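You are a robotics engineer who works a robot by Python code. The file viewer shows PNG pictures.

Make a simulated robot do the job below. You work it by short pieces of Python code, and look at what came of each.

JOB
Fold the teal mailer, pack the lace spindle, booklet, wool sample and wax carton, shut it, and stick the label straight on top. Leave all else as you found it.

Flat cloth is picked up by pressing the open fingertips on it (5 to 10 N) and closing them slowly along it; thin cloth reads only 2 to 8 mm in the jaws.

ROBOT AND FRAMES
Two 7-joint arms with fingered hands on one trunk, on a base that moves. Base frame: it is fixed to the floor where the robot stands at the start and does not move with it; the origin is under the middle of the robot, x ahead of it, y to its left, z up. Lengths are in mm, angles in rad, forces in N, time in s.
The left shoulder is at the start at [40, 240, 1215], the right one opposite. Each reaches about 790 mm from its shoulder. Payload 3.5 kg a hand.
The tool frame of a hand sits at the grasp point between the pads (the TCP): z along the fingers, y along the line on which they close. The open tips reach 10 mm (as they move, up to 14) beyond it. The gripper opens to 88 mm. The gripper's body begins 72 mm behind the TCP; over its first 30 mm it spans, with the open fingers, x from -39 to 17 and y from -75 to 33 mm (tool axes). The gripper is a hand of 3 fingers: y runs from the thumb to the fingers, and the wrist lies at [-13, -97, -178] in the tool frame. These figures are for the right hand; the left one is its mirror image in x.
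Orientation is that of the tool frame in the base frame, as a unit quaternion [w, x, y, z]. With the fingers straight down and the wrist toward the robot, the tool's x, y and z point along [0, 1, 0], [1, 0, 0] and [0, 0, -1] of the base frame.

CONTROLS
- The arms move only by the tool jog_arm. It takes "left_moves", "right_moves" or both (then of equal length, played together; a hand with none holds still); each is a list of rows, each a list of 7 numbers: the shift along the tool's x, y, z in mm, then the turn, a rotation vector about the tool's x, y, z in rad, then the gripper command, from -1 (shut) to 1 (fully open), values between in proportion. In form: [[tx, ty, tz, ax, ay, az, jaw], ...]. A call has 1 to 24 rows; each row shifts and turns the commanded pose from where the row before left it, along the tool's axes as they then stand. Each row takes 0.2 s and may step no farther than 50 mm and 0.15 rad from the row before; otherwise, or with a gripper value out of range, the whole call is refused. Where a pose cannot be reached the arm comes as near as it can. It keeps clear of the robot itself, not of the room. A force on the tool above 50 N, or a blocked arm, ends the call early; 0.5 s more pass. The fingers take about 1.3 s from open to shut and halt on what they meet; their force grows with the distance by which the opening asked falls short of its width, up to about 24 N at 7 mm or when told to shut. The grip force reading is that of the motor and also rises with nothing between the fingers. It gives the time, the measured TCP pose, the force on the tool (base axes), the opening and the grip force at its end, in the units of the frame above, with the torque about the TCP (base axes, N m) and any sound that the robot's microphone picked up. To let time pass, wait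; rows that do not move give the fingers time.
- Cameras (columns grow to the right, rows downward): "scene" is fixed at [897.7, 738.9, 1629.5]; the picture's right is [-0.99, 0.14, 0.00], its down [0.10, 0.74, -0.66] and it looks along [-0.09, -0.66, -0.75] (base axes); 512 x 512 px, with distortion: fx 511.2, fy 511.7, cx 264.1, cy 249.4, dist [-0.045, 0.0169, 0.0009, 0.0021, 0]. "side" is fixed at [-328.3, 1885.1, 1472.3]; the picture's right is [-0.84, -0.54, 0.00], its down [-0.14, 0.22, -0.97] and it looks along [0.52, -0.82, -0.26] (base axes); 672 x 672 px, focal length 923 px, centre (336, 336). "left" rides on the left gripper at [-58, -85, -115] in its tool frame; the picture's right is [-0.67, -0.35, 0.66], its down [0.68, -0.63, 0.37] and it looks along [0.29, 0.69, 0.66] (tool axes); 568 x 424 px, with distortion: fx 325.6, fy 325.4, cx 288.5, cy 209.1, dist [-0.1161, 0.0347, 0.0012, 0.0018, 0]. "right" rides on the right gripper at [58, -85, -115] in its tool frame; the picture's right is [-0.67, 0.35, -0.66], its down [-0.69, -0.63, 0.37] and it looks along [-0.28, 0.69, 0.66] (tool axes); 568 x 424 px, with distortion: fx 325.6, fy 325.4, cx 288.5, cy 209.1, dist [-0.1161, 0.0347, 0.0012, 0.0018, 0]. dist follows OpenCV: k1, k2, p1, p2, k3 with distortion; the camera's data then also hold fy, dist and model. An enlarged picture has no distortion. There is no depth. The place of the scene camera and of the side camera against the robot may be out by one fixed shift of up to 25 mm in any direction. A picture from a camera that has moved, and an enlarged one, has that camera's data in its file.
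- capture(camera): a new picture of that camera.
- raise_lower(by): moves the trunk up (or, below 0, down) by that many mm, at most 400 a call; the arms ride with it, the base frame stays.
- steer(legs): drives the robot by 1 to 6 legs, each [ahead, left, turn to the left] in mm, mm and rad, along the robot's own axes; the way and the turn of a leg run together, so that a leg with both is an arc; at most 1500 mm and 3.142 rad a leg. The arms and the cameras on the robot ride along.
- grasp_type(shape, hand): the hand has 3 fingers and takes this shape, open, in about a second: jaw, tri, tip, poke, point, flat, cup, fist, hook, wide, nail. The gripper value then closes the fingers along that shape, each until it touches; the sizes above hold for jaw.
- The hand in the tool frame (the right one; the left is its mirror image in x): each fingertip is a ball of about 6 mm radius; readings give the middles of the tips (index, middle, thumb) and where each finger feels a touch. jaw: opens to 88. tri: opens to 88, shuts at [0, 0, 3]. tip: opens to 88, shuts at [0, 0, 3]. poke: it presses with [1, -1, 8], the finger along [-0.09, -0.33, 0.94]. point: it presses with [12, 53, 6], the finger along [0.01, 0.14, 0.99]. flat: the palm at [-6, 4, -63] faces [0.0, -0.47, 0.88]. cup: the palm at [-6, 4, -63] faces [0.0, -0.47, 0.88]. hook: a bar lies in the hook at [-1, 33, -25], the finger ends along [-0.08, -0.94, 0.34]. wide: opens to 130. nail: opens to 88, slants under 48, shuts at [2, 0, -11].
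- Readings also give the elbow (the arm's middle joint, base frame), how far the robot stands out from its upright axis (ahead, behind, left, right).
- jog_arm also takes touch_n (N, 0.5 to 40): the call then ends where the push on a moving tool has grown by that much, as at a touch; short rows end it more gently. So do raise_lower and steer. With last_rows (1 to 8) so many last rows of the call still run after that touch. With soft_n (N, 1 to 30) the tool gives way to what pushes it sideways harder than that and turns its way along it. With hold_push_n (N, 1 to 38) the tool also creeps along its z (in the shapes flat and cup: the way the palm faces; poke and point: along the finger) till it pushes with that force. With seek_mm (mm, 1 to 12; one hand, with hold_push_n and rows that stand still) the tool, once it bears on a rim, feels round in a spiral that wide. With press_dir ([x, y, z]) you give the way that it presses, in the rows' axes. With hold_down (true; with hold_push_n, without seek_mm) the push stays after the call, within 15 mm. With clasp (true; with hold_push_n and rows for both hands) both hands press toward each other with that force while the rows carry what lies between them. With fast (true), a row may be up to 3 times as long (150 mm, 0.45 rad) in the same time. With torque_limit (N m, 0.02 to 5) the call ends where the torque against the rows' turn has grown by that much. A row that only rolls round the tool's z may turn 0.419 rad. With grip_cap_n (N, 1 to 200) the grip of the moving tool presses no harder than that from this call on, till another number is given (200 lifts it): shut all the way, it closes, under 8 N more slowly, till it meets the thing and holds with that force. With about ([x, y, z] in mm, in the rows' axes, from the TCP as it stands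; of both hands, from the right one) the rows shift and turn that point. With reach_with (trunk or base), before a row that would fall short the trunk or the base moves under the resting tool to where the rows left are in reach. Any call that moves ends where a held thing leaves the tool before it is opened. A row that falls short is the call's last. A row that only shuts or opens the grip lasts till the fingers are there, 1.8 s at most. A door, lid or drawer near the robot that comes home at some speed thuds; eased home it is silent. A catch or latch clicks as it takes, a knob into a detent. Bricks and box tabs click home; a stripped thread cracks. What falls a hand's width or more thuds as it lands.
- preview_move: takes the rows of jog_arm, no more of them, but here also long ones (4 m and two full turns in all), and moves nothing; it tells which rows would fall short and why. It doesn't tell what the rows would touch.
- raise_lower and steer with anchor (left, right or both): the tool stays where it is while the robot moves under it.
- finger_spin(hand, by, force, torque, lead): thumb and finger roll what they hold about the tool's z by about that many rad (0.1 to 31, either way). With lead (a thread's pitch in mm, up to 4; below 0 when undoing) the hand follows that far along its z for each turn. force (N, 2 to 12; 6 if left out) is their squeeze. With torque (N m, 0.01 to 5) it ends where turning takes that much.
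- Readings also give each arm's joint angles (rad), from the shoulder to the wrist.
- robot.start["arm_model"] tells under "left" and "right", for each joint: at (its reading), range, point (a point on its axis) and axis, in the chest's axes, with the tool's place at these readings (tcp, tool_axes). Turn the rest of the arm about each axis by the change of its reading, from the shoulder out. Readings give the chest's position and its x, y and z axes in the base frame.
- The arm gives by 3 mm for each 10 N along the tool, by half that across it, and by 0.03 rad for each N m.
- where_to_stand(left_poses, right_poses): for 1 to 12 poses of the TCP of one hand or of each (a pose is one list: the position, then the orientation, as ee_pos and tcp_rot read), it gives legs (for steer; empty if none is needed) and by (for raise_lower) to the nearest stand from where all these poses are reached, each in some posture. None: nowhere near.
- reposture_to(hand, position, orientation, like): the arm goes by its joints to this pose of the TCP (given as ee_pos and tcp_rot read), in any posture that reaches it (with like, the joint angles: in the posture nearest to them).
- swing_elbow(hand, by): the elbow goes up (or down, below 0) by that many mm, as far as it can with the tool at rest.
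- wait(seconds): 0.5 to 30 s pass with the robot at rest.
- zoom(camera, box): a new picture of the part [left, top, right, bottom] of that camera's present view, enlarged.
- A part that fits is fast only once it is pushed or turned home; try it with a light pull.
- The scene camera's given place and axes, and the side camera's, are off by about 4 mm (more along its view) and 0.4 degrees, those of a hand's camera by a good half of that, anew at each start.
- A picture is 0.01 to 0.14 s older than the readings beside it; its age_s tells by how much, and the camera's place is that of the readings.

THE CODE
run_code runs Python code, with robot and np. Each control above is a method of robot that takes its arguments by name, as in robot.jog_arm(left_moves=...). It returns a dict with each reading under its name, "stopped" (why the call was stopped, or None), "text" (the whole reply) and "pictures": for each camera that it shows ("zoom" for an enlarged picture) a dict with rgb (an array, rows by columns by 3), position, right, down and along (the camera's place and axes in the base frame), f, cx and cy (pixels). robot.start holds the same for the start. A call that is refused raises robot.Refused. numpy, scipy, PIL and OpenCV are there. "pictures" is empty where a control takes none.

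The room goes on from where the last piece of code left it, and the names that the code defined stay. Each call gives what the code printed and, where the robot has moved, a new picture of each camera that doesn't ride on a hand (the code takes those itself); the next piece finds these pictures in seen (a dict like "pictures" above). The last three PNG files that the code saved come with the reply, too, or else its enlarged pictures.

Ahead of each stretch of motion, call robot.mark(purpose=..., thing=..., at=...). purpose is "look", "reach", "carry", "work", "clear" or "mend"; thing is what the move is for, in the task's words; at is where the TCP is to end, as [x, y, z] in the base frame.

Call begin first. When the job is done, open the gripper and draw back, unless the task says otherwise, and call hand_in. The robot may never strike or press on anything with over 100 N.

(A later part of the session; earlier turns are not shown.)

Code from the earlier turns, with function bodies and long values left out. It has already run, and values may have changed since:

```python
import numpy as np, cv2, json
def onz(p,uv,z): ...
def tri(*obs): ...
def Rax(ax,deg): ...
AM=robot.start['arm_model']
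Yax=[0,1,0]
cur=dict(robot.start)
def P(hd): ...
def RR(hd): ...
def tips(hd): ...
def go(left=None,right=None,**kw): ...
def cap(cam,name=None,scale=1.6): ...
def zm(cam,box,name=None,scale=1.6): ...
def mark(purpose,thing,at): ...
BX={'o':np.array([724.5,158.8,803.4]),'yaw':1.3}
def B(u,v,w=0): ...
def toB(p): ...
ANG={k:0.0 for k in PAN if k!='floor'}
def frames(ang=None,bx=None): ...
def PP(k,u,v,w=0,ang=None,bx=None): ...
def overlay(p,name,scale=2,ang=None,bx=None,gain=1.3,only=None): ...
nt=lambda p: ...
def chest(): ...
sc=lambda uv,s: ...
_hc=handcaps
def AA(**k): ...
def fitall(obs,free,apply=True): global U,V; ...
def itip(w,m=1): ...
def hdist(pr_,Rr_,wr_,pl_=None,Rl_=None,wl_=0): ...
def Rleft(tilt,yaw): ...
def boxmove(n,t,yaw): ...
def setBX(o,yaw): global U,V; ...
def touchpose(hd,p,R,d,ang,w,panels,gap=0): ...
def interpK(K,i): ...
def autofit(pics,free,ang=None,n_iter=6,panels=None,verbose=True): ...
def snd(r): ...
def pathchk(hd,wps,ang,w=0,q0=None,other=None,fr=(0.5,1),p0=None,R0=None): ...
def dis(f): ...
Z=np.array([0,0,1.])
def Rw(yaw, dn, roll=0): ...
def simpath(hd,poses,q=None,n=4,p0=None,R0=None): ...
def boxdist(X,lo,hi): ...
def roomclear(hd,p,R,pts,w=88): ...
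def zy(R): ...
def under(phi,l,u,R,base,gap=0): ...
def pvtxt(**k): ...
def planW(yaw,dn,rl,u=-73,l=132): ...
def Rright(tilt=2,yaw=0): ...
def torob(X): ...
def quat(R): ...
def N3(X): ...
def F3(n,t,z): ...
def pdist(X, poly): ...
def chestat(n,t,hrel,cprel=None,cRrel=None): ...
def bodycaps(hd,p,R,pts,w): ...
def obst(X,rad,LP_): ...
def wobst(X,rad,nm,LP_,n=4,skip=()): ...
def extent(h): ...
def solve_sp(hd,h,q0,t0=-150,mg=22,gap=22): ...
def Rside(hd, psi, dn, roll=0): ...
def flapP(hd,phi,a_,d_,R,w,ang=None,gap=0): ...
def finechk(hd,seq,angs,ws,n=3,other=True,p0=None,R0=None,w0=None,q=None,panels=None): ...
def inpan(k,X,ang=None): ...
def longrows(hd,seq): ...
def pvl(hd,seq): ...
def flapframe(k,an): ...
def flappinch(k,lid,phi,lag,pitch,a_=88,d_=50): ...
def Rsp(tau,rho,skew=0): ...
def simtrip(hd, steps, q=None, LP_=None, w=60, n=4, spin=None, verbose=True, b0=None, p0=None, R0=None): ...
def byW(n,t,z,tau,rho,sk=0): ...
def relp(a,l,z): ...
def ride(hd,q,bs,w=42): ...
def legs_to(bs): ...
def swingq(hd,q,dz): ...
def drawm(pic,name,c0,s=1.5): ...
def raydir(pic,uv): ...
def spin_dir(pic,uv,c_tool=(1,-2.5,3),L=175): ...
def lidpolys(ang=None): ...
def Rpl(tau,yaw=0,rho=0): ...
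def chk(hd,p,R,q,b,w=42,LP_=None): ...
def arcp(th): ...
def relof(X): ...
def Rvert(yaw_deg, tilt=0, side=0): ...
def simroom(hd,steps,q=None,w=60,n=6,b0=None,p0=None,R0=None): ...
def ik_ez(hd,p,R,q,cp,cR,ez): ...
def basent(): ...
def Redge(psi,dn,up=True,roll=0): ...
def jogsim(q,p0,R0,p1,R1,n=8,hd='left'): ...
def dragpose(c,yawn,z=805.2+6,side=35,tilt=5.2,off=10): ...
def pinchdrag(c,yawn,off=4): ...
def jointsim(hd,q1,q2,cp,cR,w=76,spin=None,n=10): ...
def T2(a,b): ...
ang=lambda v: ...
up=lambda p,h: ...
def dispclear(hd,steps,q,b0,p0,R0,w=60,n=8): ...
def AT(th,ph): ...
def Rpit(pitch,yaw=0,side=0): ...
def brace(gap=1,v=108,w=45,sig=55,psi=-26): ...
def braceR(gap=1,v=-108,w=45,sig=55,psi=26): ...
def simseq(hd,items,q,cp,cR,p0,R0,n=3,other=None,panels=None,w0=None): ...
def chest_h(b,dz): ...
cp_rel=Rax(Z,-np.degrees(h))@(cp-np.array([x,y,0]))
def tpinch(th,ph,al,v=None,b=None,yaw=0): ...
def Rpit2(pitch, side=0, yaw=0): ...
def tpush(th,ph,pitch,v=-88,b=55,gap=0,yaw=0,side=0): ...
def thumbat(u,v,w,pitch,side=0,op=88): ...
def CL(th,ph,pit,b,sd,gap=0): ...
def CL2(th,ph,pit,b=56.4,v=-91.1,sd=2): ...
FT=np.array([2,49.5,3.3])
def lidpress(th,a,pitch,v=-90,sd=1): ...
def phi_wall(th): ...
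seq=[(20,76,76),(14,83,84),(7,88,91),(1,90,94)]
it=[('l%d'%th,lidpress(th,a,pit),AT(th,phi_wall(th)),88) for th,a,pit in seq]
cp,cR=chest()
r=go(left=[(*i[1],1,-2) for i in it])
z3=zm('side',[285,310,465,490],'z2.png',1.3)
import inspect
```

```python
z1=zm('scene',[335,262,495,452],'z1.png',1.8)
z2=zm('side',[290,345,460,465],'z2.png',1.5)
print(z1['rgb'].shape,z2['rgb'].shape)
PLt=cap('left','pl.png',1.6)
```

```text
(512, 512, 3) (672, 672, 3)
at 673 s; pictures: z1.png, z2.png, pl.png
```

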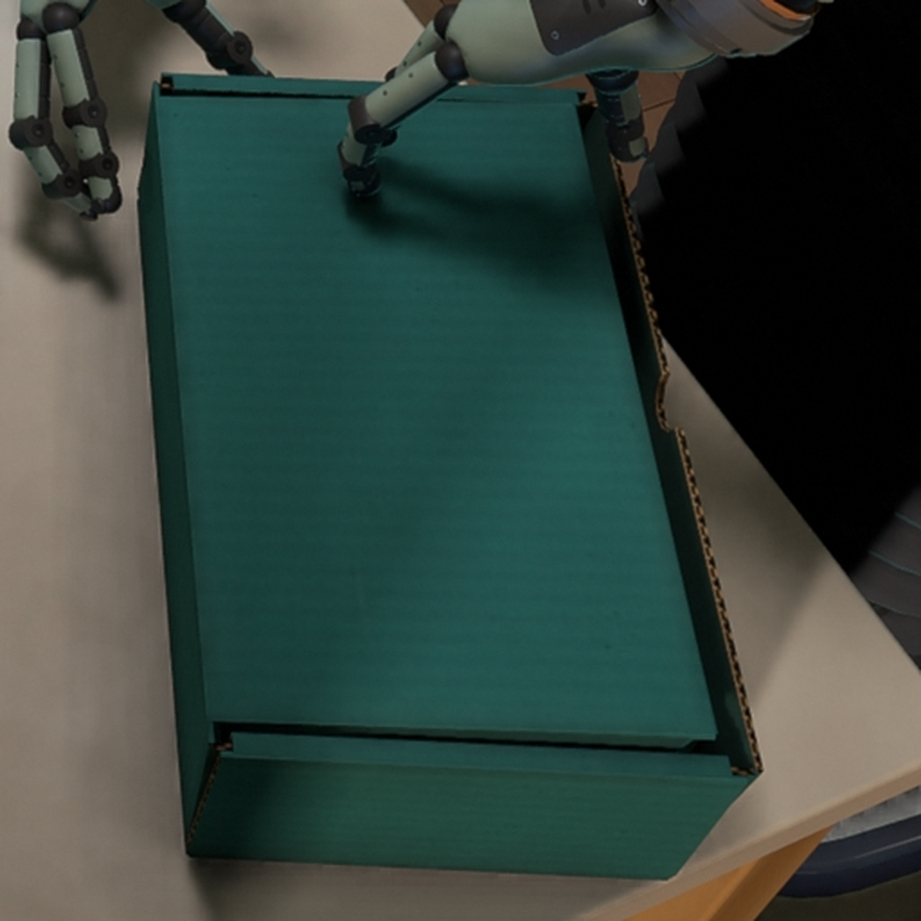

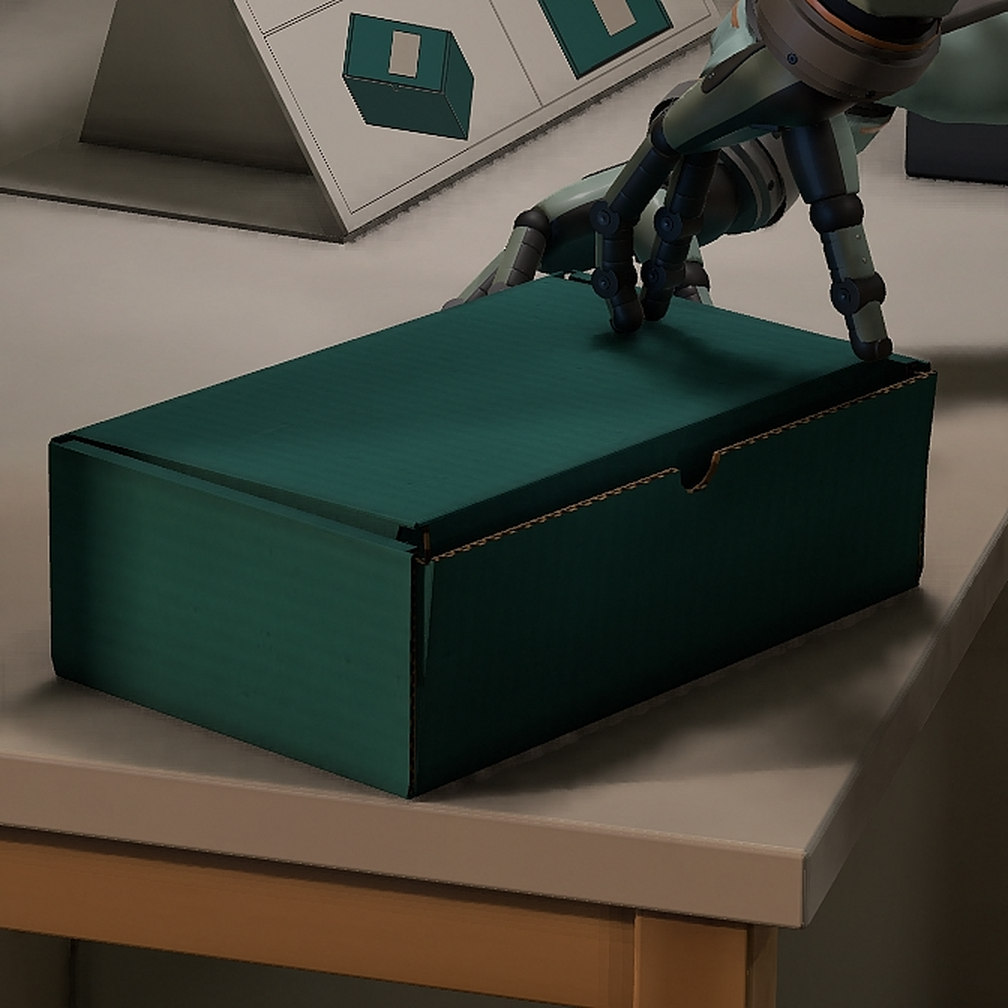

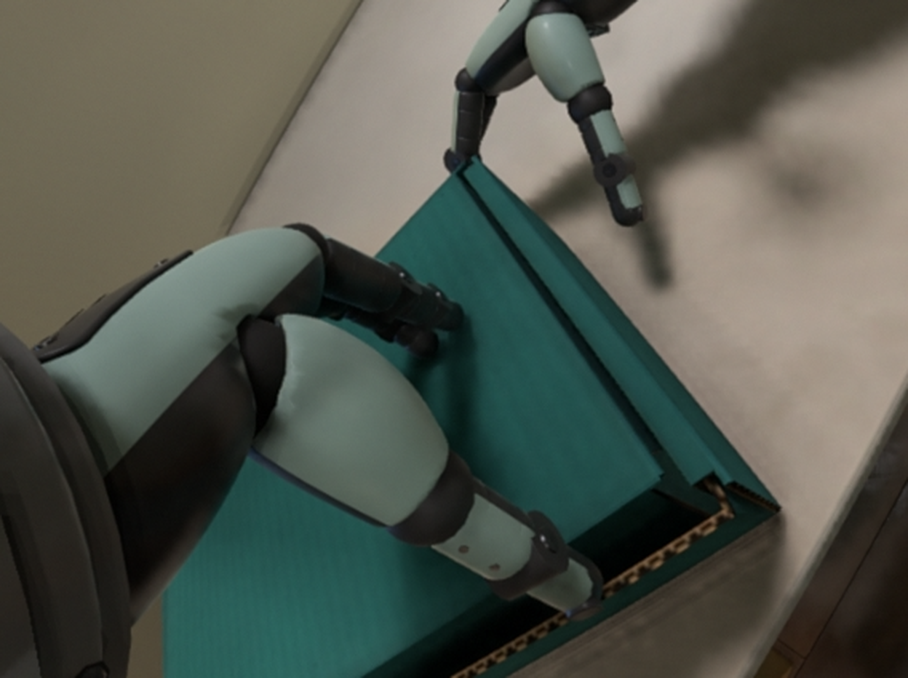

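```python
ANG.update(AT(2,95))
print(ANG)
obs=[(z1,sc((188,854),1.8),'floor',(84,140.5,-3)),(z1,sc((672,879),1.8),'floor',(-83.5,139.5,-3)),
(z1,sc((716,737),1.8),'lid',(325,127,-3)),(z1,sc((577,107),1.8),'lid',(325,-127,-3)),(z1,sc((211,722),1.8),'lid',(165,127,-3)),(z1,sc((163,97),1.8),'lid',(165,-127,-3)),
(z1,sc((760,770),1.8),'front',(-164,136,-1.5)),
(z2,sc((55,676),1.5),'floor',(84,140.5,-3)),(z2,sc((412,798),1.5),'floor',(-83.5,139.5,-3)),(z2,sc((919,586),1.5),'floor',(-84,-136,-3)),
(z2,sc((935,373),1.5),'front',(-164,-136,-1.5)),(z2,sc((425,561),1.5),'front',(-164,136,-1.5)),(z2,sc((416,525),1.5),'lid',(325,127,-3)),(z2,sc((66,433),1.5),'lid',(165,127,-3)),
(PLt,sc((662,474),1.6),'lid',(325,-127,-3)),(PLt,sc((730,511),1.6),'front',(-164,-136,-1.5)),(PLt,sc((456,176),1.6),'lid',(165,-127,-3))]
fitall(obs,['x','y','yaw','back','front','lid'])
for u in (165,245,325): print(u,toB(PP('lid',u,0,-3)).round(1))
print('front top',toB(PP('front',-164,0,0)).round(1),toB(PP('front',-164,0,-3)).round(1))
print('tips L',[toB(t).round(1) for t in tips('left')])
print('tips R',[toB(t).round(1) for t in tips('right')])
for c in [(84,141),(-84,141),(-84,-141),(84,-141)]: print(c,nt(B(*c)).round(0))
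overlay(z2,'o2.png',1.5); overlay(z1,'o1.png',1.8)
```

```text
{'front': np.float64(85.19343869292477), 'back': np.float64(86.36337490826166), 'lid': np.float64(91.63662509173834), 'tuck': 95, 'efL': 90, 'ebL': 90, 'flL': np.float64(88.28864867053447), 'sL': 90, 'tL': 90, 'iL': 90, 'efR': 90, 'ebR': 90, 'flR': np.float64(91.63610377939357), 'sR': 90, 'tR': 90, 'iR': 90}
{'x': np.float64(-7.7), 'y': np.float64(1.4), 'yaw': np.float64(-2.9), 'back': np.float64(0.2), 'front': np.float64(1.3), 'lid': np.float64(0.1)}
fit [591.7 298.7 803.4] -10.52 nt [648.2 138.7] {'front': 86.5, 'back': 86.6, 'lid': 91.7, 'tuck': 95.0, 'efL': 90.0, 'ebL': 90.0, 'flL': 88.3, 'sL': 90.0, 'tL': 90.0, 'iL': 90.0, 'efR': 90.0, 'ebR': 90.0, 'flR': 91.6, 'sR': 90.0, 'tR': 90.0, 'iR': 90.0} res [2.8 1.8 0.3 0.3 1.8 1.  1.8 1.8 2.6 2.9 0.5 1.5 0.6 1.9 0.9 1.4 1.7]
165 [86.5  0.  83.4]
245 [ 6.5 -0.  85.7]
325 [-73.4   0.   88. ]
front top [-85.    0.   80.9] [-88.   -0.   80.8]
tips L [array([ 10.9, -95.5,  91.3]), array([ 10.8, -81.8,  91.1]), array([-87.2, -96.9,  99.5])]
tips R [array([ 101.3, -103. ,   42.8]), array([ 106.8, -110.5,   31.7]), array([  36.7, -168. ,   38.4])]
(84, 141) [784. 231.]
(-84, 141) [632. 302.]
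(-84, -141) [512.  47.]
(84, -141) [664. -25.]
at 673 s; pictures: o2.png, o1.png
```

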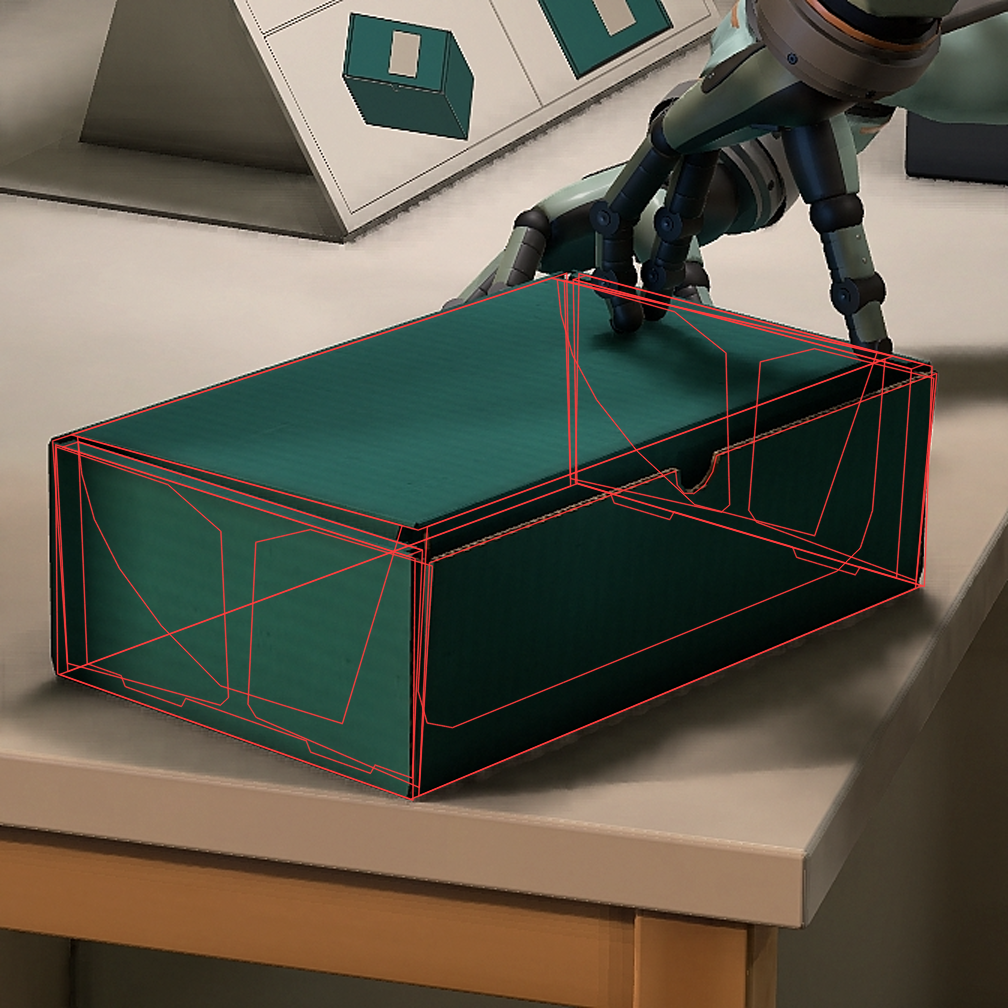

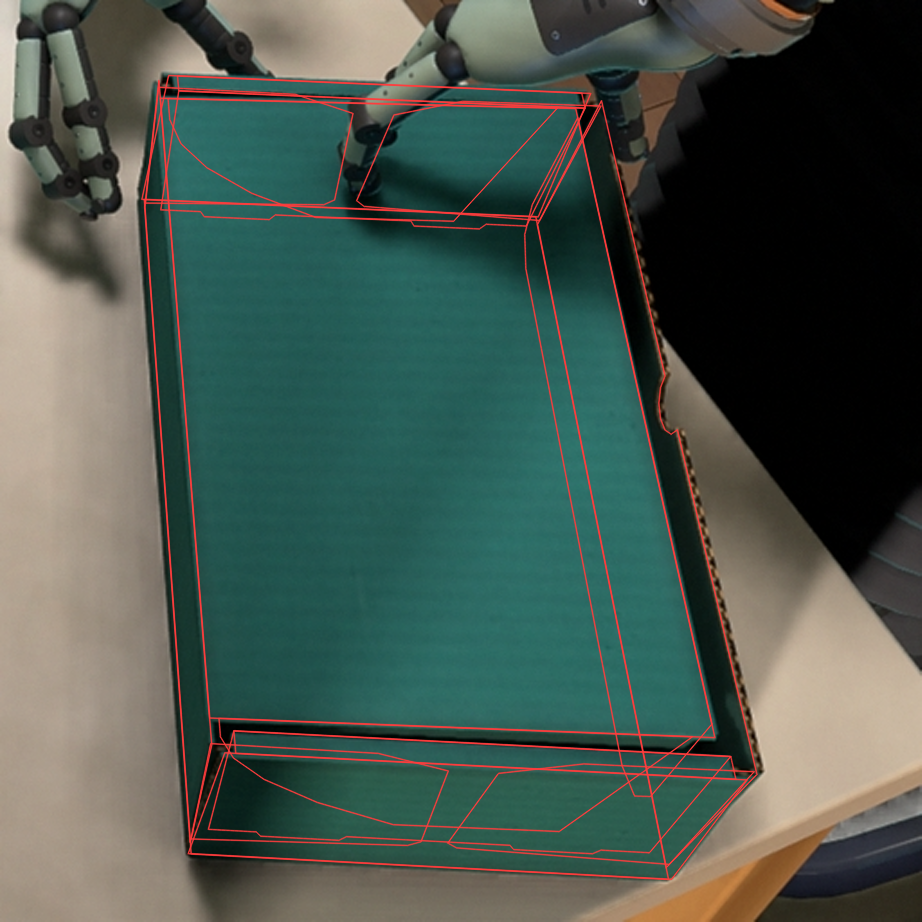

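```python
p=P('left')+np.array([0,0,-5.5])
mark('work','teal mailer',p)
r=go(left=[(p,None,None,-4)],touch_n=7)
print(r['text'][:900])
print('tips L',[toB(t).round(1) for t in tips('left')])
z2=zm('side',[290,345,460,465],'z2.png',1.5)
```

```text
t 674.2 stopped: None
 left pos [538.0, 212.6, 896.8] F [-1.2, 1.7, 7.4] T [0.04, -0.35, 0.09] w 86.2 g 0.1
 right pos [636.2, 150.0, 844.2] F [0.3, 0.3, 0.4] T [-0.02, 0.02, -0.01] w 80.6 g 0.1
  left_touch: [None, [9.8, 50.7, 10.0], None]
  left joints allow a turn about the tool's z of: [0.698, -1.571]
  stops so far: 1, the hardest at 52 N
t: 674.2
left_ee_pos: [538.0, 212.6, 896.8]
left_tcp_rot: [-0.016, 0.75, 0.661, -0.024]
left_contact_force: [-1.2, 1.7, 7.4]
left_torque: [0.04, -0.35, 0.09]
left_grip_width: 86.2
left_finger_force: 0.1
left_shape: jaw
left_fingertips: [[-4.5, 48.3, 3.5], [10.4, 48.8, 3.3], [-0.6, -50.1, 1.1]]
left_touch: [-, [9.8, 50.7, 10.0], -]
left_joint angles: [1.571, 0.894, -1.681, 2.072, 1.114, -1.232, 1.888]
left_elbow: [371.9, 486.6, 1198.6]
right_ee_pos: [636.2, 150.0, 844.2]
right_tcp_rot: [-0.404, 0.427, 0.777, 0.224]
right_contact_force: [0.3, 0.3, 0.4]
right_torque: [-0.02, 0.02, -0.01]
right_grip_width: 80.6
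right_finger_force: 0.1
right_shape: jaw
right_fingertips: [[4.9, 45.9, 3.5], [-9.5, 44.8, 2.3], [-0.7, -45.7, 2.6]]
right_joint angles: [0.763, 0.4, -0.576, 1.192, 1.826, -0.948, 0.339]
right_elbow: [401.9, -197.9, 961.9]
left joints allow a turn about the tool's z of: [0.698, -1.571
tips L [array([ 11.1, -96.2,  87.3]), array([ 10.7, -81.3,  87.2]), array([-87.1, -97.9,  95.1])]
at 674 s; pictures: scene, side, z2.png
```

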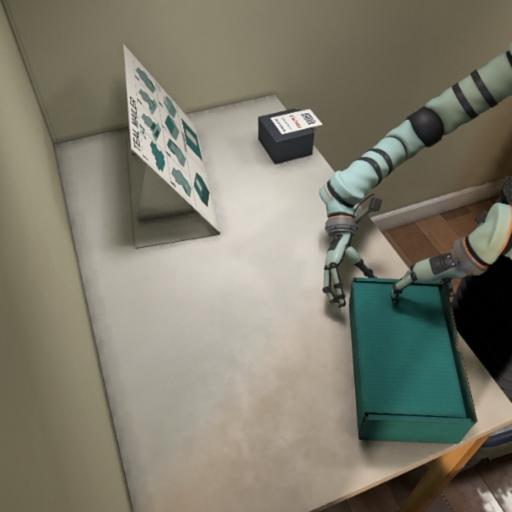

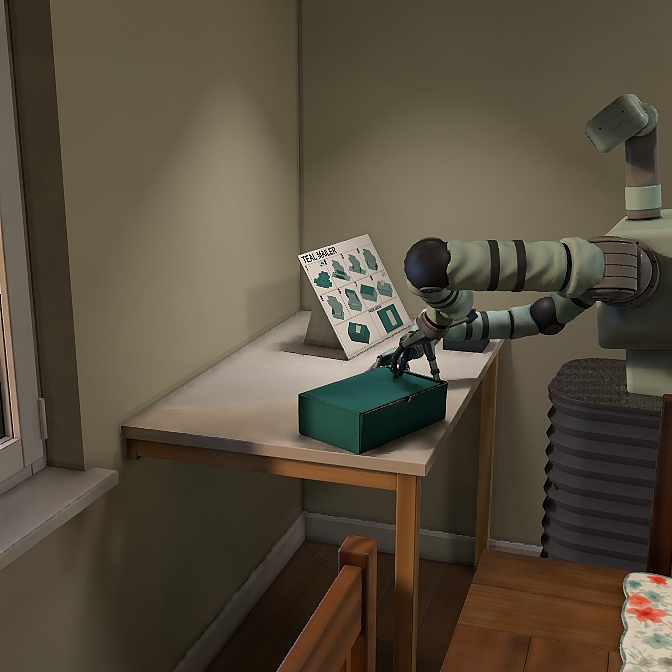

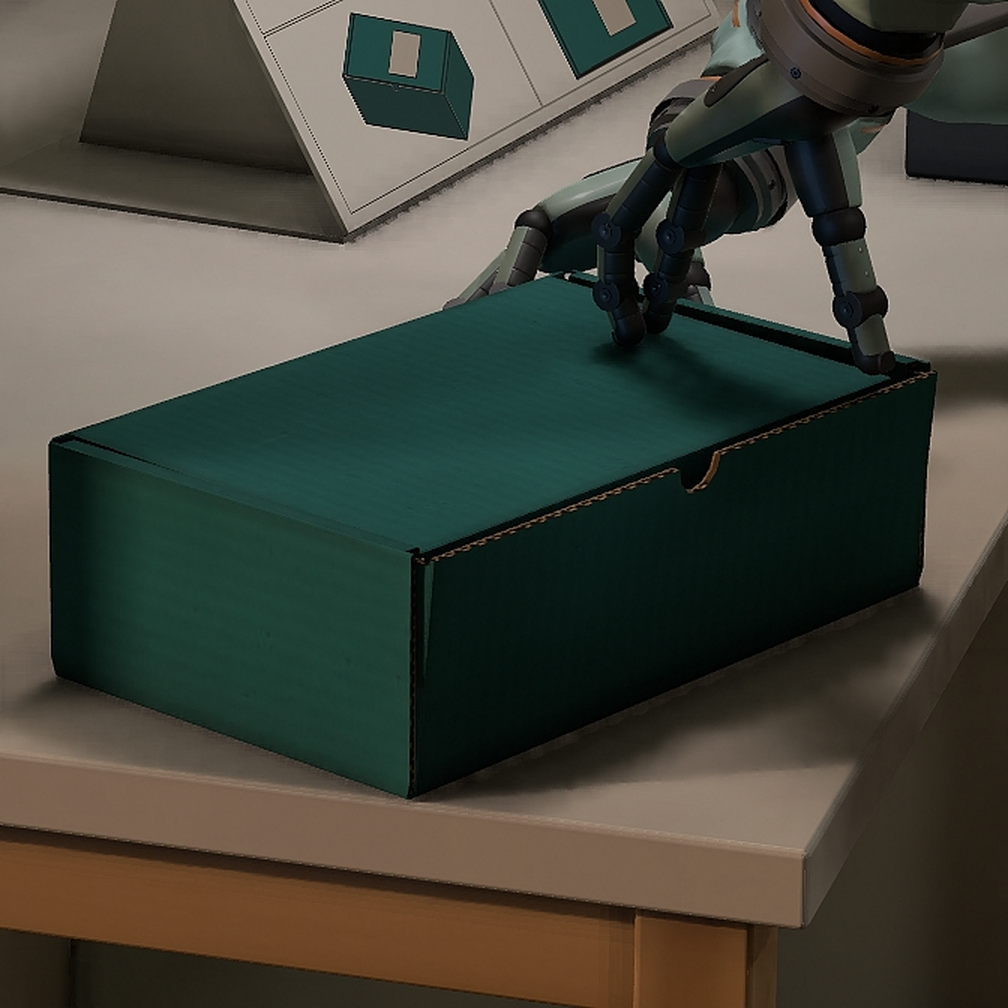

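```python
p=P('left')+np.array([0,0,28.])
mark('clear','teal mailer',p)
r=go(left=[(p,None,None,-4)])
z2=zm('side',[290,345,460,465],'z2.png',1.5)
z1=zm('scene',[335,262,495,452],'z1.png',1.8)
PLt=cap('left','pl.png',1.6)
```

```text
t 675.4 stopped: None
 left pos [536.0, 212.3, 922.7] F [-0.2, -0.4, 0.8] T [0.03, 0.01, 0.03] w 86.7 g 0.1
 right pos [636.8, 149.9, 844.0] F [-0.8, -0.6, -0.4] T [0.02, -0.01, 0.0] w 80.6 g 0.1
  left joints allow a turn about the tool's z of: [0.698, -1.571]
  stops so far: 1, the hardest at 52 N
at 675 s; pictures: scene, side, z2.png, z1.png, pl.png
```

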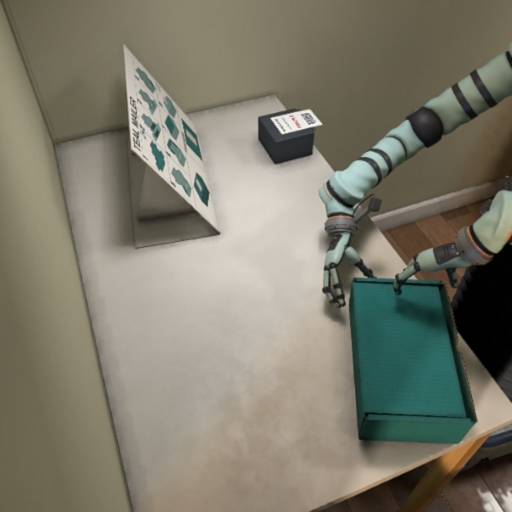

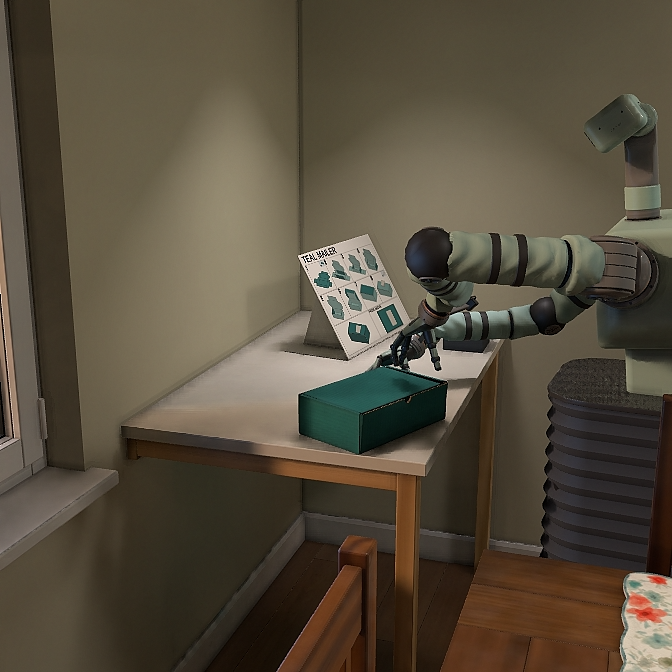

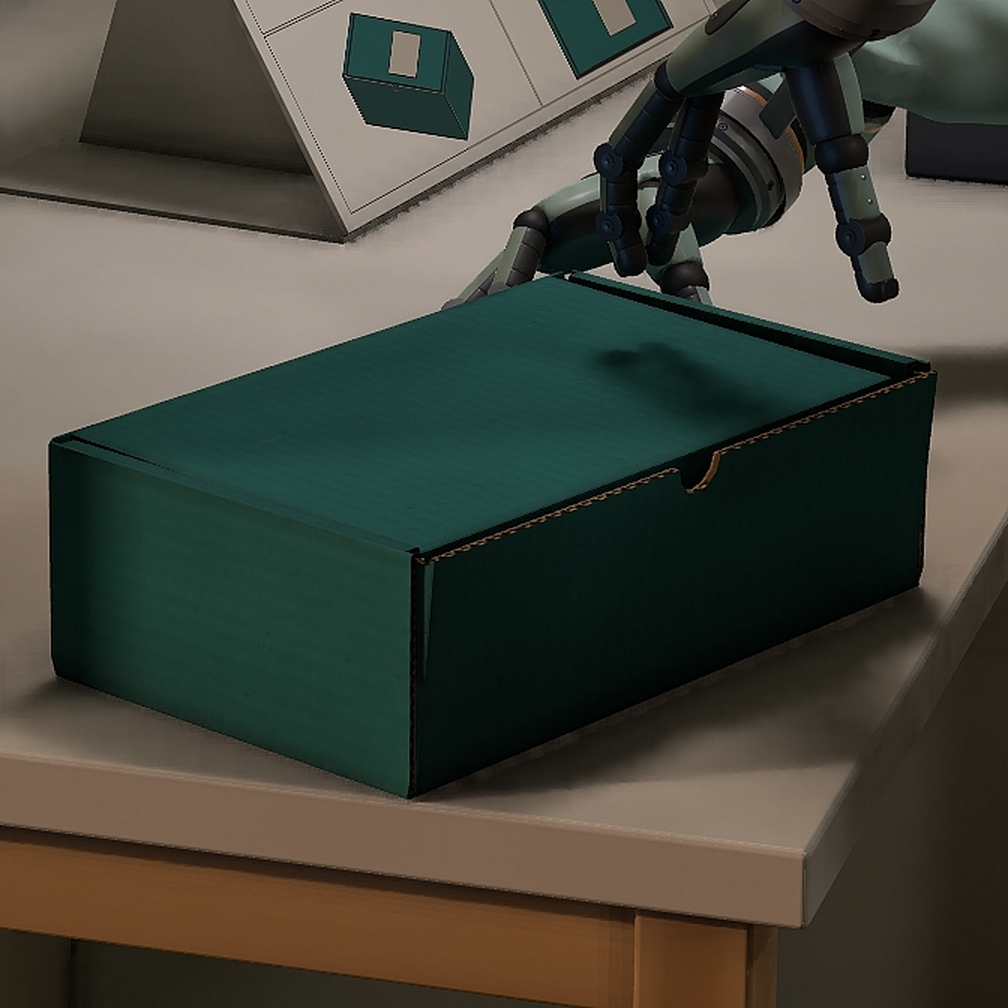

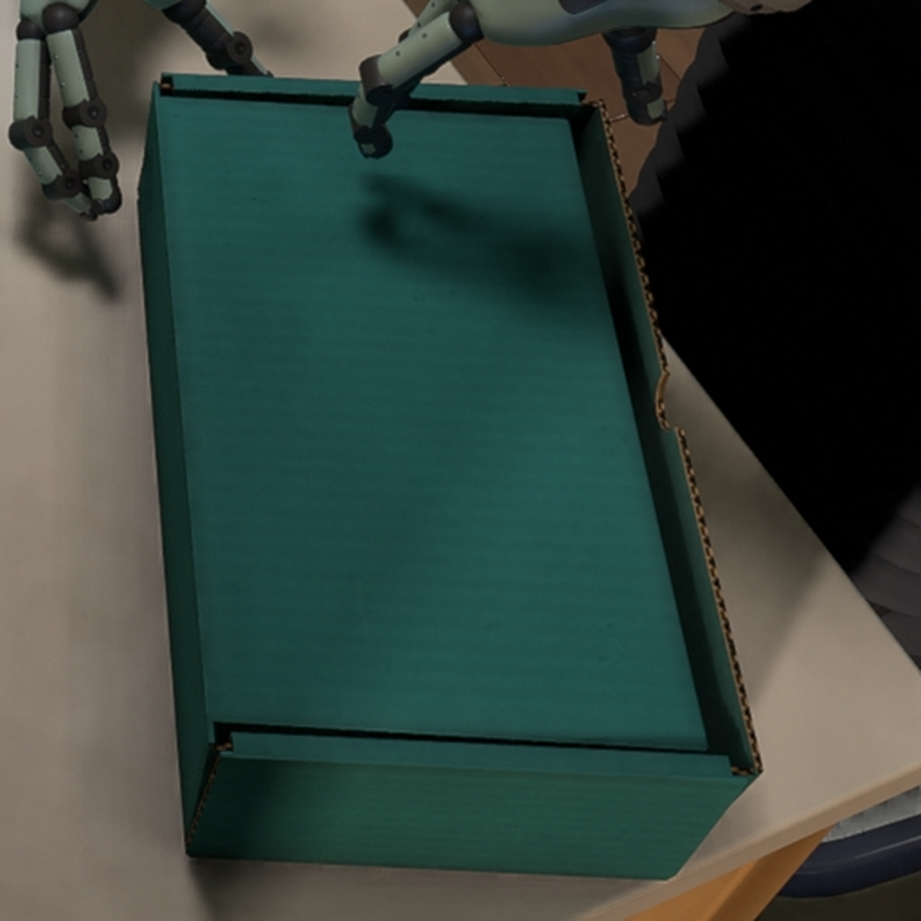

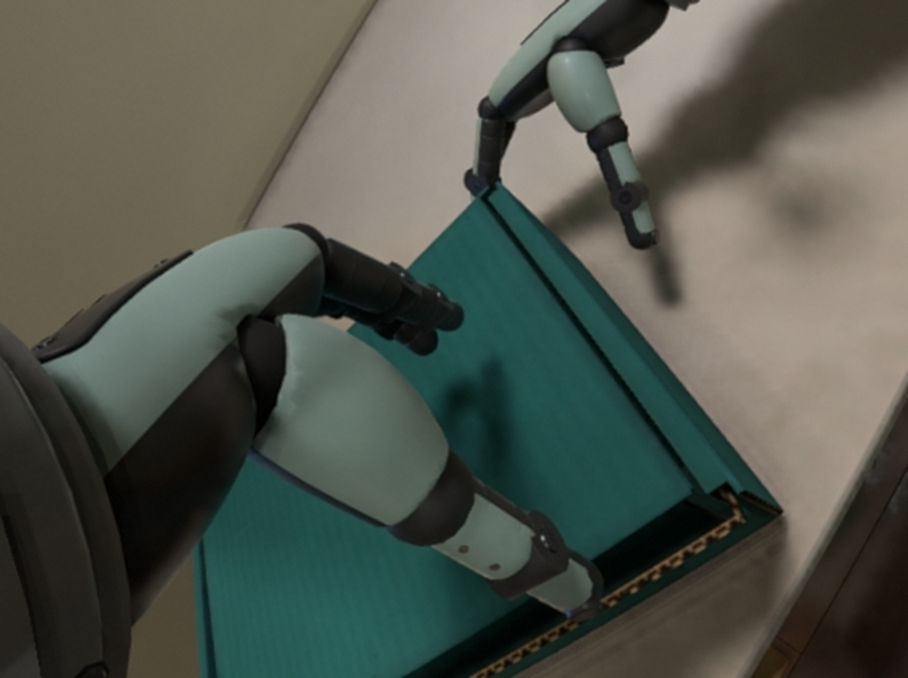

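```python
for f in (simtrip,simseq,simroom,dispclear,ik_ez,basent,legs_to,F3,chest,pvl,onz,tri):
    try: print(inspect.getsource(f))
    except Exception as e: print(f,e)
for j in robot.start['arm_model']['right']['joints']: print(j)
zL=zm('scene',[250,100,335,170],'z1.png',1.8)
zC=zm('side',[325,280,425,360],'z2.png',1.5)
```

```text
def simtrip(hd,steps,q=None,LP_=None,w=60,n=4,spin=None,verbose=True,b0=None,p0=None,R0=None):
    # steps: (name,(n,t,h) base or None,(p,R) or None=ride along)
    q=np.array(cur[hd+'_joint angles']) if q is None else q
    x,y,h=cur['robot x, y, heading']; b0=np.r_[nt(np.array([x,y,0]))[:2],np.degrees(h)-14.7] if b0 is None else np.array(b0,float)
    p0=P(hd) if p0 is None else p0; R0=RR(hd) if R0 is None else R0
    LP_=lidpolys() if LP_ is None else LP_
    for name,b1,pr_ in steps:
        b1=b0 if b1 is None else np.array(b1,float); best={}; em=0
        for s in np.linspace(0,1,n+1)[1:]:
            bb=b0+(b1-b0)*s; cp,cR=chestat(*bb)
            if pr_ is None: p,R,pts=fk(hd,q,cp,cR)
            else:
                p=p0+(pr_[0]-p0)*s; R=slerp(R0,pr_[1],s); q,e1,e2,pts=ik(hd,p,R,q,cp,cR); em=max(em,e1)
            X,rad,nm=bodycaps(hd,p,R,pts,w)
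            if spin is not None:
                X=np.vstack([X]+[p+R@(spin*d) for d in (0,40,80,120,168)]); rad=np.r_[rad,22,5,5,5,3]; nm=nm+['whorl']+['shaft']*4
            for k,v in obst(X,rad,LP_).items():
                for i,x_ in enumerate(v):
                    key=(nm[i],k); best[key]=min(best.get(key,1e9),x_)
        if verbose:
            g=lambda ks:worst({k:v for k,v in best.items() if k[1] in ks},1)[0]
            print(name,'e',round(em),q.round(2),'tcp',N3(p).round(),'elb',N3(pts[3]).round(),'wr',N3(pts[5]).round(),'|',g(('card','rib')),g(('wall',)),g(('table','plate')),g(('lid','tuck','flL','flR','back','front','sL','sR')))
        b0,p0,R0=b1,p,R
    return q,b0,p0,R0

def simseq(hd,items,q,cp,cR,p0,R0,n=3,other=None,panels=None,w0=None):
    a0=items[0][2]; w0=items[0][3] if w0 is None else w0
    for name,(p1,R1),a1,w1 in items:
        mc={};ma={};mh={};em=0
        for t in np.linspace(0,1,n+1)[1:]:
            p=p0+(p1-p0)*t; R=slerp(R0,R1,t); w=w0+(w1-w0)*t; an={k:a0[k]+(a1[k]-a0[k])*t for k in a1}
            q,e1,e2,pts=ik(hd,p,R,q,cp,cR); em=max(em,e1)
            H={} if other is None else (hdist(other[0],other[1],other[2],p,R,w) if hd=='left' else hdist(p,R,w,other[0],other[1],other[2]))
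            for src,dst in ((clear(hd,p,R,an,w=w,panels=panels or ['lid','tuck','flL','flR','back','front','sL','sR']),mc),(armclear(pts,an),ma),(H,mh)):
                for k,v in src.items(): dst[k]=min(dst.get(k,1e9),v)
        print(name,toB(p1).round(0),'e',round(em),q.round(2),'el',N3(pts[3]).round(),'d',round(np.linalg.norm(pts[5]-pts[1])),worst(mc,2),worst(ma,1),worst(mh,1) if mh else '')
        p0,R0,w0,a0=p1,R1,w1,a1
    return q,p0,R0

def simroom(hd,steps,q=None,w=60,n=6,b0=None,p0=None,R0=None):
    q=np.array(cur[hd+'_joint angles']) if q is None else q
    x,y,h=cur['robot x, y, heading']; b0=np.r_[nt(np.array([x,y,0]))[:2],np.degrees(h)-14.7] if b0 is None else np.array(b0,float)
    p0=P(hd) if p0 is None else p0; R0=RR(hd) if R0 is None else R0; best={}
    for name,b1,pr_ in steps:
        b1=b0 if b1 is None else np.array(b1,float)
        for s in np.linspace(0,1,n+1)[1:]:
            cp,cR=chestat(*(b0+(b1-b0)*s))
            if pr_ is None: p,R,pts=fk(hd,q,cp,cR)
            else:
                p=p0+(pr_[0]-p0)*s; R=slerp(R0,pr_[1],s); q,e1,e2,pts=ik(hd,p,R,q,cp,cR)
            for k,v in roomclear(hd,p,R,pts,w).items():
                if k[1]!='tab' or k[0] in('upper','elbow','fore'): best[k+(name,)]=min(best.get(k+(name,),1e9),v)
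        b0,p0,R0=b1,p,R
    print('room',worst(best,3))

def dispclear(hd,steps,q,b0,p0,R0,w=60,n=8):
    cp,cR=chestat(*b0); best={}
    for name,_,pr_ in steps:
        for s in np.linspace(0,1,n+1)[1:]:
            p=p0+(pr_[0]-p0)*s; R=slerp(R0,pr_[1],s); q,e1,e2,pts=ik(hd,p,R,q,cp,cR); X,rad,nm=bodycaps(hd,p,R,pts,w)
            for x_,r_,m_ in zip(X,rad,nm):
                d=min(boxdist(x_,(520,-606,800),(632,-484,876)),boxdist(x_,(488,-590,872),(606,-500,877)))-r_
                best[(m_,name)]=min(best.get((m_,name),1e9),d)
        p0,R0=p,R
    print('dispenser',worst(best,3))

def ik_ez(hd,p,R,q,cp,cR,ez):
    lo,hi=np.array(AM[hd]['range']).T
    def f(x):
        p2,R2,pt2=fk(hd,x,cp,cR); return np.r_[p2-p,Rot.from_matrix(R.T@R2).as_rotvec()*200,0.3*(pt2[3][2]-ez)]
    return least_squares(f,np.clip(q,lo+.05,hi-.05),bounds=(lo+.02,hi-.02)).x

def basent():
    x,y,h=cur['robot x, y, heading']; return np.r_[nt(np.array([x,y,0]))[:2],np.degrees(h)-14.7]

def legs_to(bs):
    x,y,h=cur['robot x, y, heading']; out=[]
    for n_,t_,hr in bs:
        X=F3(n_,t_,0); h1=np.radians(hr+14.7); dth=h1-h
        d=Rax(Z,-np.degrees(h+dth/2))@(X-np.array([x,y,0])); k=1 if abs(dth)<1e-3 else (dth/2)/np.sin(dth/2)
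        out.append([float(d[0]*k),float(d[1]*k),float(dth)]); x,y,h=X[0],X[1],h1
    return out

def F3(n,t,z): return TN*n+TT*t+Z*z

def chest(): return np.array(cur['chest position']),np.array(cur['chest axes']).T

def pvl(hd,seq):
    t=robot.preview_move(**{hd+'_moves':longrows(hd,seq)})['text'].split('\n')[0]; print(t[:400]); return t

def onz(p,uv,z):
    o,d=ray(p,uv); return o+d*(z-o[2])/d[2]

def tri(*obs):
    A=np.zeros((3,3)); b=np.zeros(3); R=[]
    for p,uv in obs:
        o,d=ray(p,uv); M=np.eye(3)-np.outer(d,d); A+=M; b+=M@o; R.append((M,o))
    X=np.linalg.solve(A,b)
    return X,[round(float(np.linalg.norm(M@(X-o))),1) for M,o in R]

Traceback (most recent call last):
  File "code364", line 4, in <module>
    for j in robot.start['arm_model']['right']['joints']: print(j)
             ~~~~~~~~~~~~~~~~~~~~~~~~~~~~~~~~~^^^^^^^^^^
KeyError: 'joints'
at 675 s; pictures: none, as the robot has not moved
```

```python
print(AM['right']['range'])
zL=zm('scene',[250,95,335,180],'z1.png',1.8)
zC=zm('side',[330,285,420,360],'z2.png',1.5)
zD=zm('side',[430,300,515,375],'z3.png',1.3)
```

```text
[[-1.15192, 2.96706], [-0.40143, 2.56563], [-2.56563, 2.56563], [0.03491, 2.51327], [-2.86234, 2.86234], [-2.86234, 2.86234], [-3.00197, 3.00197]]
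at 675 s; pictures: z1.png, z2.png, z3.png
```

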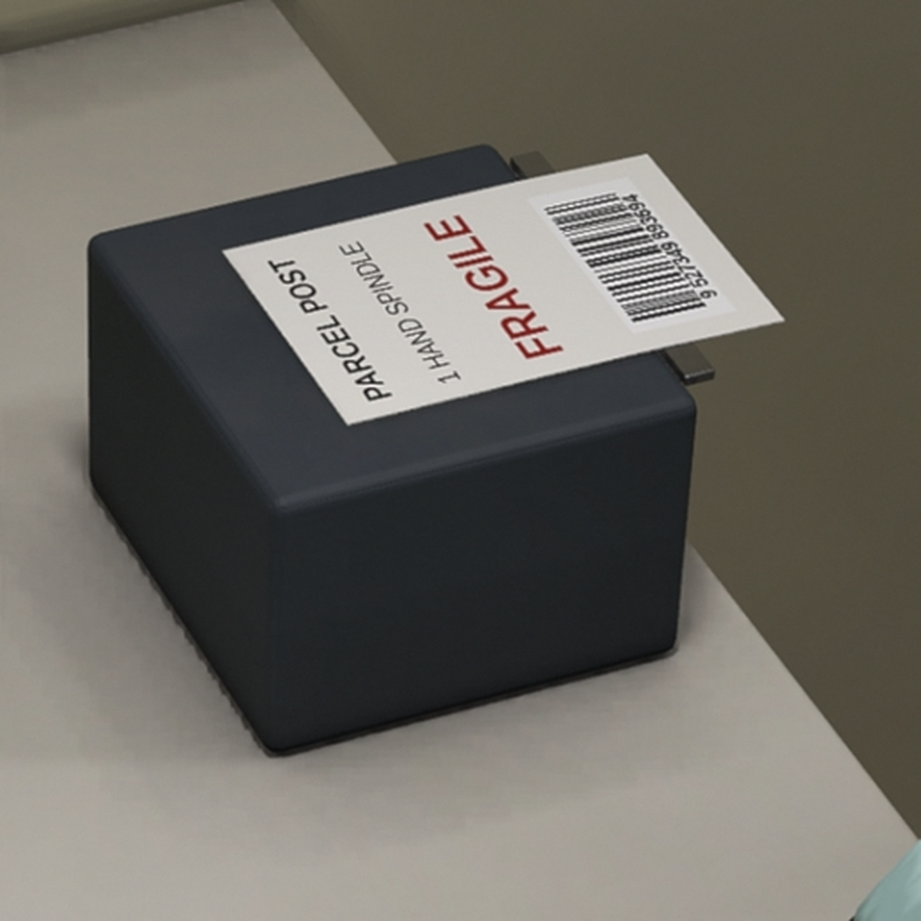

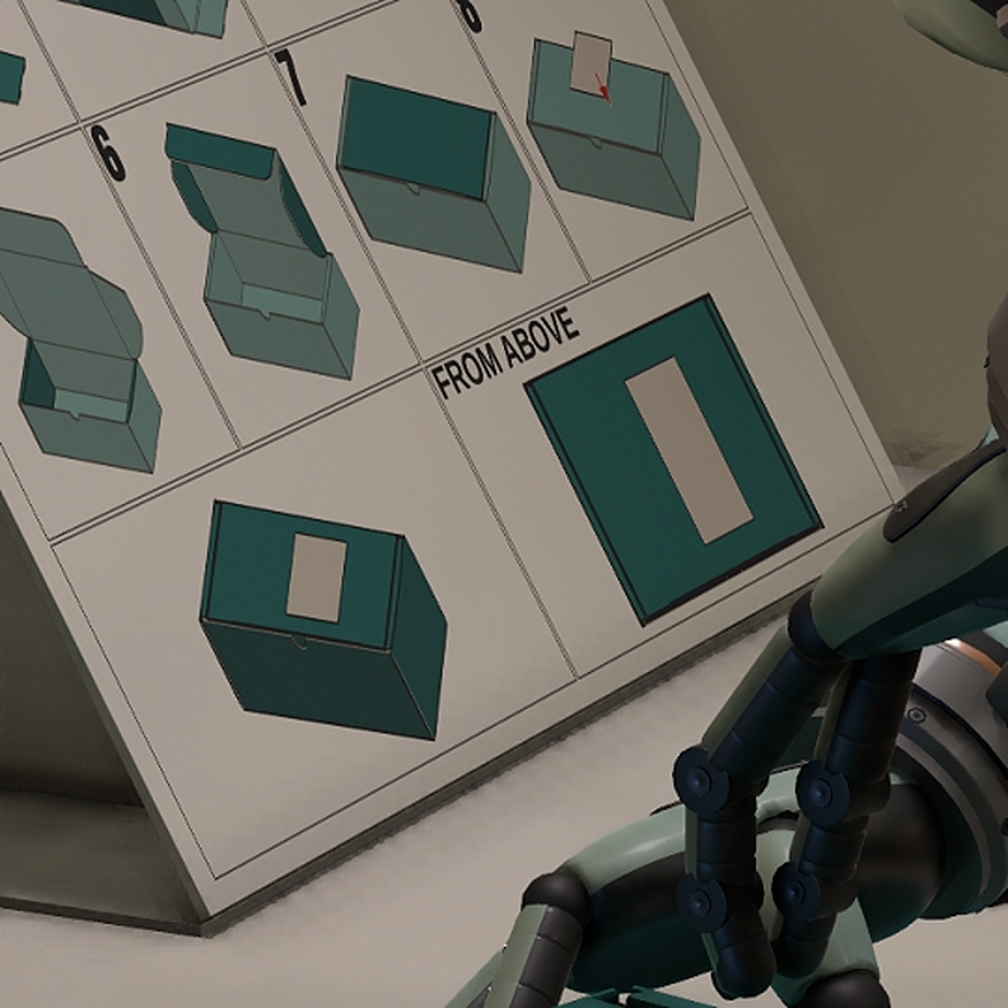

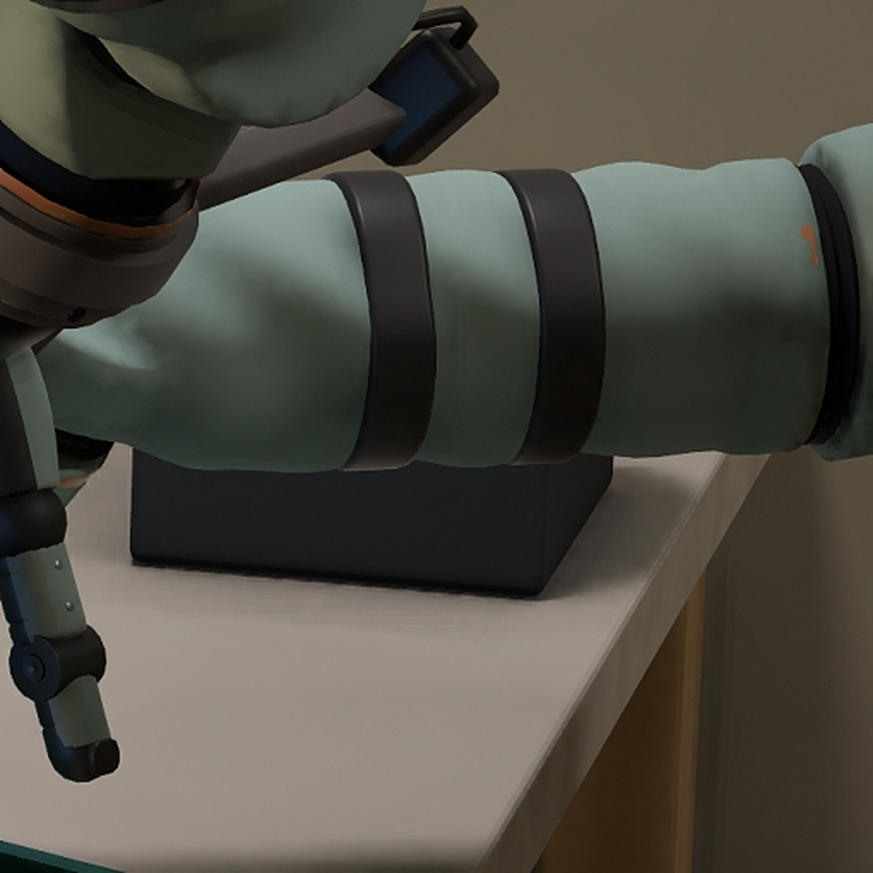

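```python
LC=np.array([onz(zL,sc(uv,1.8),875.6) for uv in [(223,250),(646,154),(784,322),(348,424)]])  # FR,NR,NL,FL
print(LC.round(1)); print(np.array([N3(c) for c in LC]).round(1))
print([round(np.linalg.norm(LC[i]-LC[(i+1)%4]),1) for i in range(4)])
for a,b in ((1,0),(2,3)): d=LC[b]-LC[a]; print('yaw',np.degrees(np.arctan2(d[1],d[0])))
for a,b in ((0,3),(1,2)): d=LC[b]-LC[a]; print('yaw',np.degrees(np.arctan2(d[1],d[0]))-90)
for nm_,uv,z in (('bar L',(714,374),873),('bar L in',(686,378),873),('bar R',(540,152),873),('top NL',(696,405),872),('top FL',(280,515),872),('bot NL',(676,650),800.5),('bot FL',(272,756),800.5),('bot FR',(90,482),800.5)):
    print(nm_,N3(onz(zL,sc(uv,1.8),z)).round(1))
print(basent(),cp_rel, chest()[0], cur['right_joint angles'],cur['left_joint angles'])
print({k:v for k,v in cur.items() if 'stand' in k or 'extent' in k or 'out' in k})
```

```text
[[ 732.2 -410.1  875.6]
 [ 622.5 -437.7  875.6]
 [ 603.2 -363.3  875.6]
 [ 712.9 -336.2  875.6]]
[[ 604.2 -582.5  875.6]
 [ 491.  -581.3  875.6]
 [ 491.2 -504.4  875.6]
 [ 604.3 -506.1  875.6]]
[np.float64(113.2), np.float64(76.9), np.float64(113.1), np.float64(76.4)]
yaw 14.09466348886942
yaw 13.866895659284147
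yaw 14.61635122436141
yaw 14.55287529720411
bar L [ 514.2 -495.   873. ]
bar L in [ 521.1 -496.1  873. ]
bar R [ 513.2 -595.6  873. ]
top NL [ 522.9 -486.7  872. ]
top FL [ 630.8 -484.2  872. ]
bot NL [ 522.9 -485.8  800.5]
bot FL [ 631.  -485.4  800.5]
bot FR [ 631.2 -603.6  800.5]
[109.24  39.68  -5.93] [   8.88    5.11 1173.7 ] [ 102.    70.7 1173.4] [0.763, 0.401, -0.578, 1.196, 1.826, -0.948, 0.34] [1.628, 0.927, -1.66, 2.103, 1.206, -1.244, 1.862]
{'stands out': [618.0, 243.0, 447.0, 390.0], "left joints allow a turn about the tool's z of": [0.698, -1.571], "right joints allow a turn about the tool's z of": [1.92, -0.698]}
at 675 s; pictures: none, as the robot has not moved
```

```python
for c in _hc('right',0): print(c)
ANG.update(AT(-1.5,92))
print(toB(PP('lid',165,0,-3)).round(1),toB(PP('lid',325,0,-3)).round(1))
LY=14.3; LN=(LC[1]+LC[2])/2; LD=Rax(Z,LY)@np.array([1.,0,0])
def labgrip(psi,al=3,inn=10,dv=0):
    R=Rvert(LY+psi,90-al); c=LN+LD*inn+Rax(Z,LY)@np.array([0,dv,0.])
    return c-R@np.array([0,0,3.]),R
def labplace(psi,beta,al=0,inn=10,h=0.5,dv=0):
    far=PP('lid',245-56.6,0,-3)+Z*h
    Rl=Rax(Z,BX['yaw'])@Rax(Yax,beta)
    R=Rl@Rvert(psi,90-al); c=far+Rl@np.array([-(113.2-inn),dv,0])
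    return c-R@np.array([0,0,3.]),R
for psi in (0,15,30):
  for beta in (12,16,20,25):
    p,R=labplace(psi,beta); out=[]
    for w in (0,10):
        m=1e9
        for n,a,b,r in _hc('right',w):
            for s in np.linspace(0,1,9):
                x=toB(p+R@(a+(b-a)*s)); d=np.hypot(max(-88-x[0],0),max(x[2]-81,0))-r
                if d<m: m=d;nm_=n
        out.append((round(m,1),nm_))
    print(psi,beta,toB(p).round(),out)
```

```text
('i1', array([  8.,  27., -70.]), array([  7.,  30., -32.]), 8)
('i2', array([  7.,  30., -32.]), array([  6.,  19., -11.]), 7)
('i3', array([  6.,  19., -11.]), array([5., 6., 3.]), 6)
('m1', array([-16.,  27., -70.]), array([-13.,  32., -31.]), 8)
('m2', array([-13.,  32., -31.]), array([-11.,  20., -10.]), 7)
('m3', array([-11.,  20., -10.]), array([-9.,  6.,  3.]), 6)
('t1', array([  0., -35., -75.]), array([  0., -25., -42.]), 12)
('t2', array([  0., -25., -42.]), array([  0., -15., -14.]), 8)
('t3', array([  0., -15., -14.]), array([ 0., -7.,  3.]), 6)
('p1', array([  5.,  18., -80.]), array([   0.,  -50., -115.]), 15)
('p2', array([-18.,  18., -80.]), array([ -22.,  -50., -115.]), 15)
('ring', array([ -13.,  -72., -150.]), array([ -13.,  -97., -178.]), 46)
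('cam', array([  58.,  -85., -115.]), array([  66.,  -95., -128.]), 22)
[86.4  0.  83.4] [-73.5  -0.   79.2]
0 12 [-41.  -0. 105.] [(np.float64(-3.4), 't1'), (np.float64(-5.2), 't1')]
0 16 [-39.   0. 113.] [(np.float64(7.1), 't1'), (np.float64(5.3), 't1')]
0 20 [-37.  -0. 120.] [(np.float64(17.4), 't1'), (np.float64(15.8), 't1')]
0 25 [-33.   0. 128.] [(np.float64(30.2), 't1'), (np.float64(28.4), 't2')]
15 12 [-41.  -1. 105.] [(np.float64(-3.9), 't1'), (np.float64(-5.5), 't1')]
15 16 [-39.  -1. 112.] [(np.float64(6.6), 't1'), (np.float64(4.9), 't1')]
15 20 [-37.  -1. 120.] [(np.float64(16.9), 't1'), (np.float64(15.2), 't1')]
15 25 [-33.  -1. 128.] [(np.float64(29.6), 't1'), (np.float64(28.0), 't1')]
30 12 [-40.  -1. 105.] [(np.float64(-5.6), 't1'), (np.float64(-6.8), 't1')]
30 16 [-39.  -1. 112.] [(np.float64(5.0), 't1'), (np.float64(3.7), 't1')]
30 20 [-36.  -1. 119.] [(np.float64(15.4), 't1'), (np.float64(13.7), 't1')]
30 25 [-33.  -2. 128.] [(np.float64(27.7), 't1'), (np.float64(26.1), 't1')]
at 675 s; pictures: none, as the robot has not moved
```

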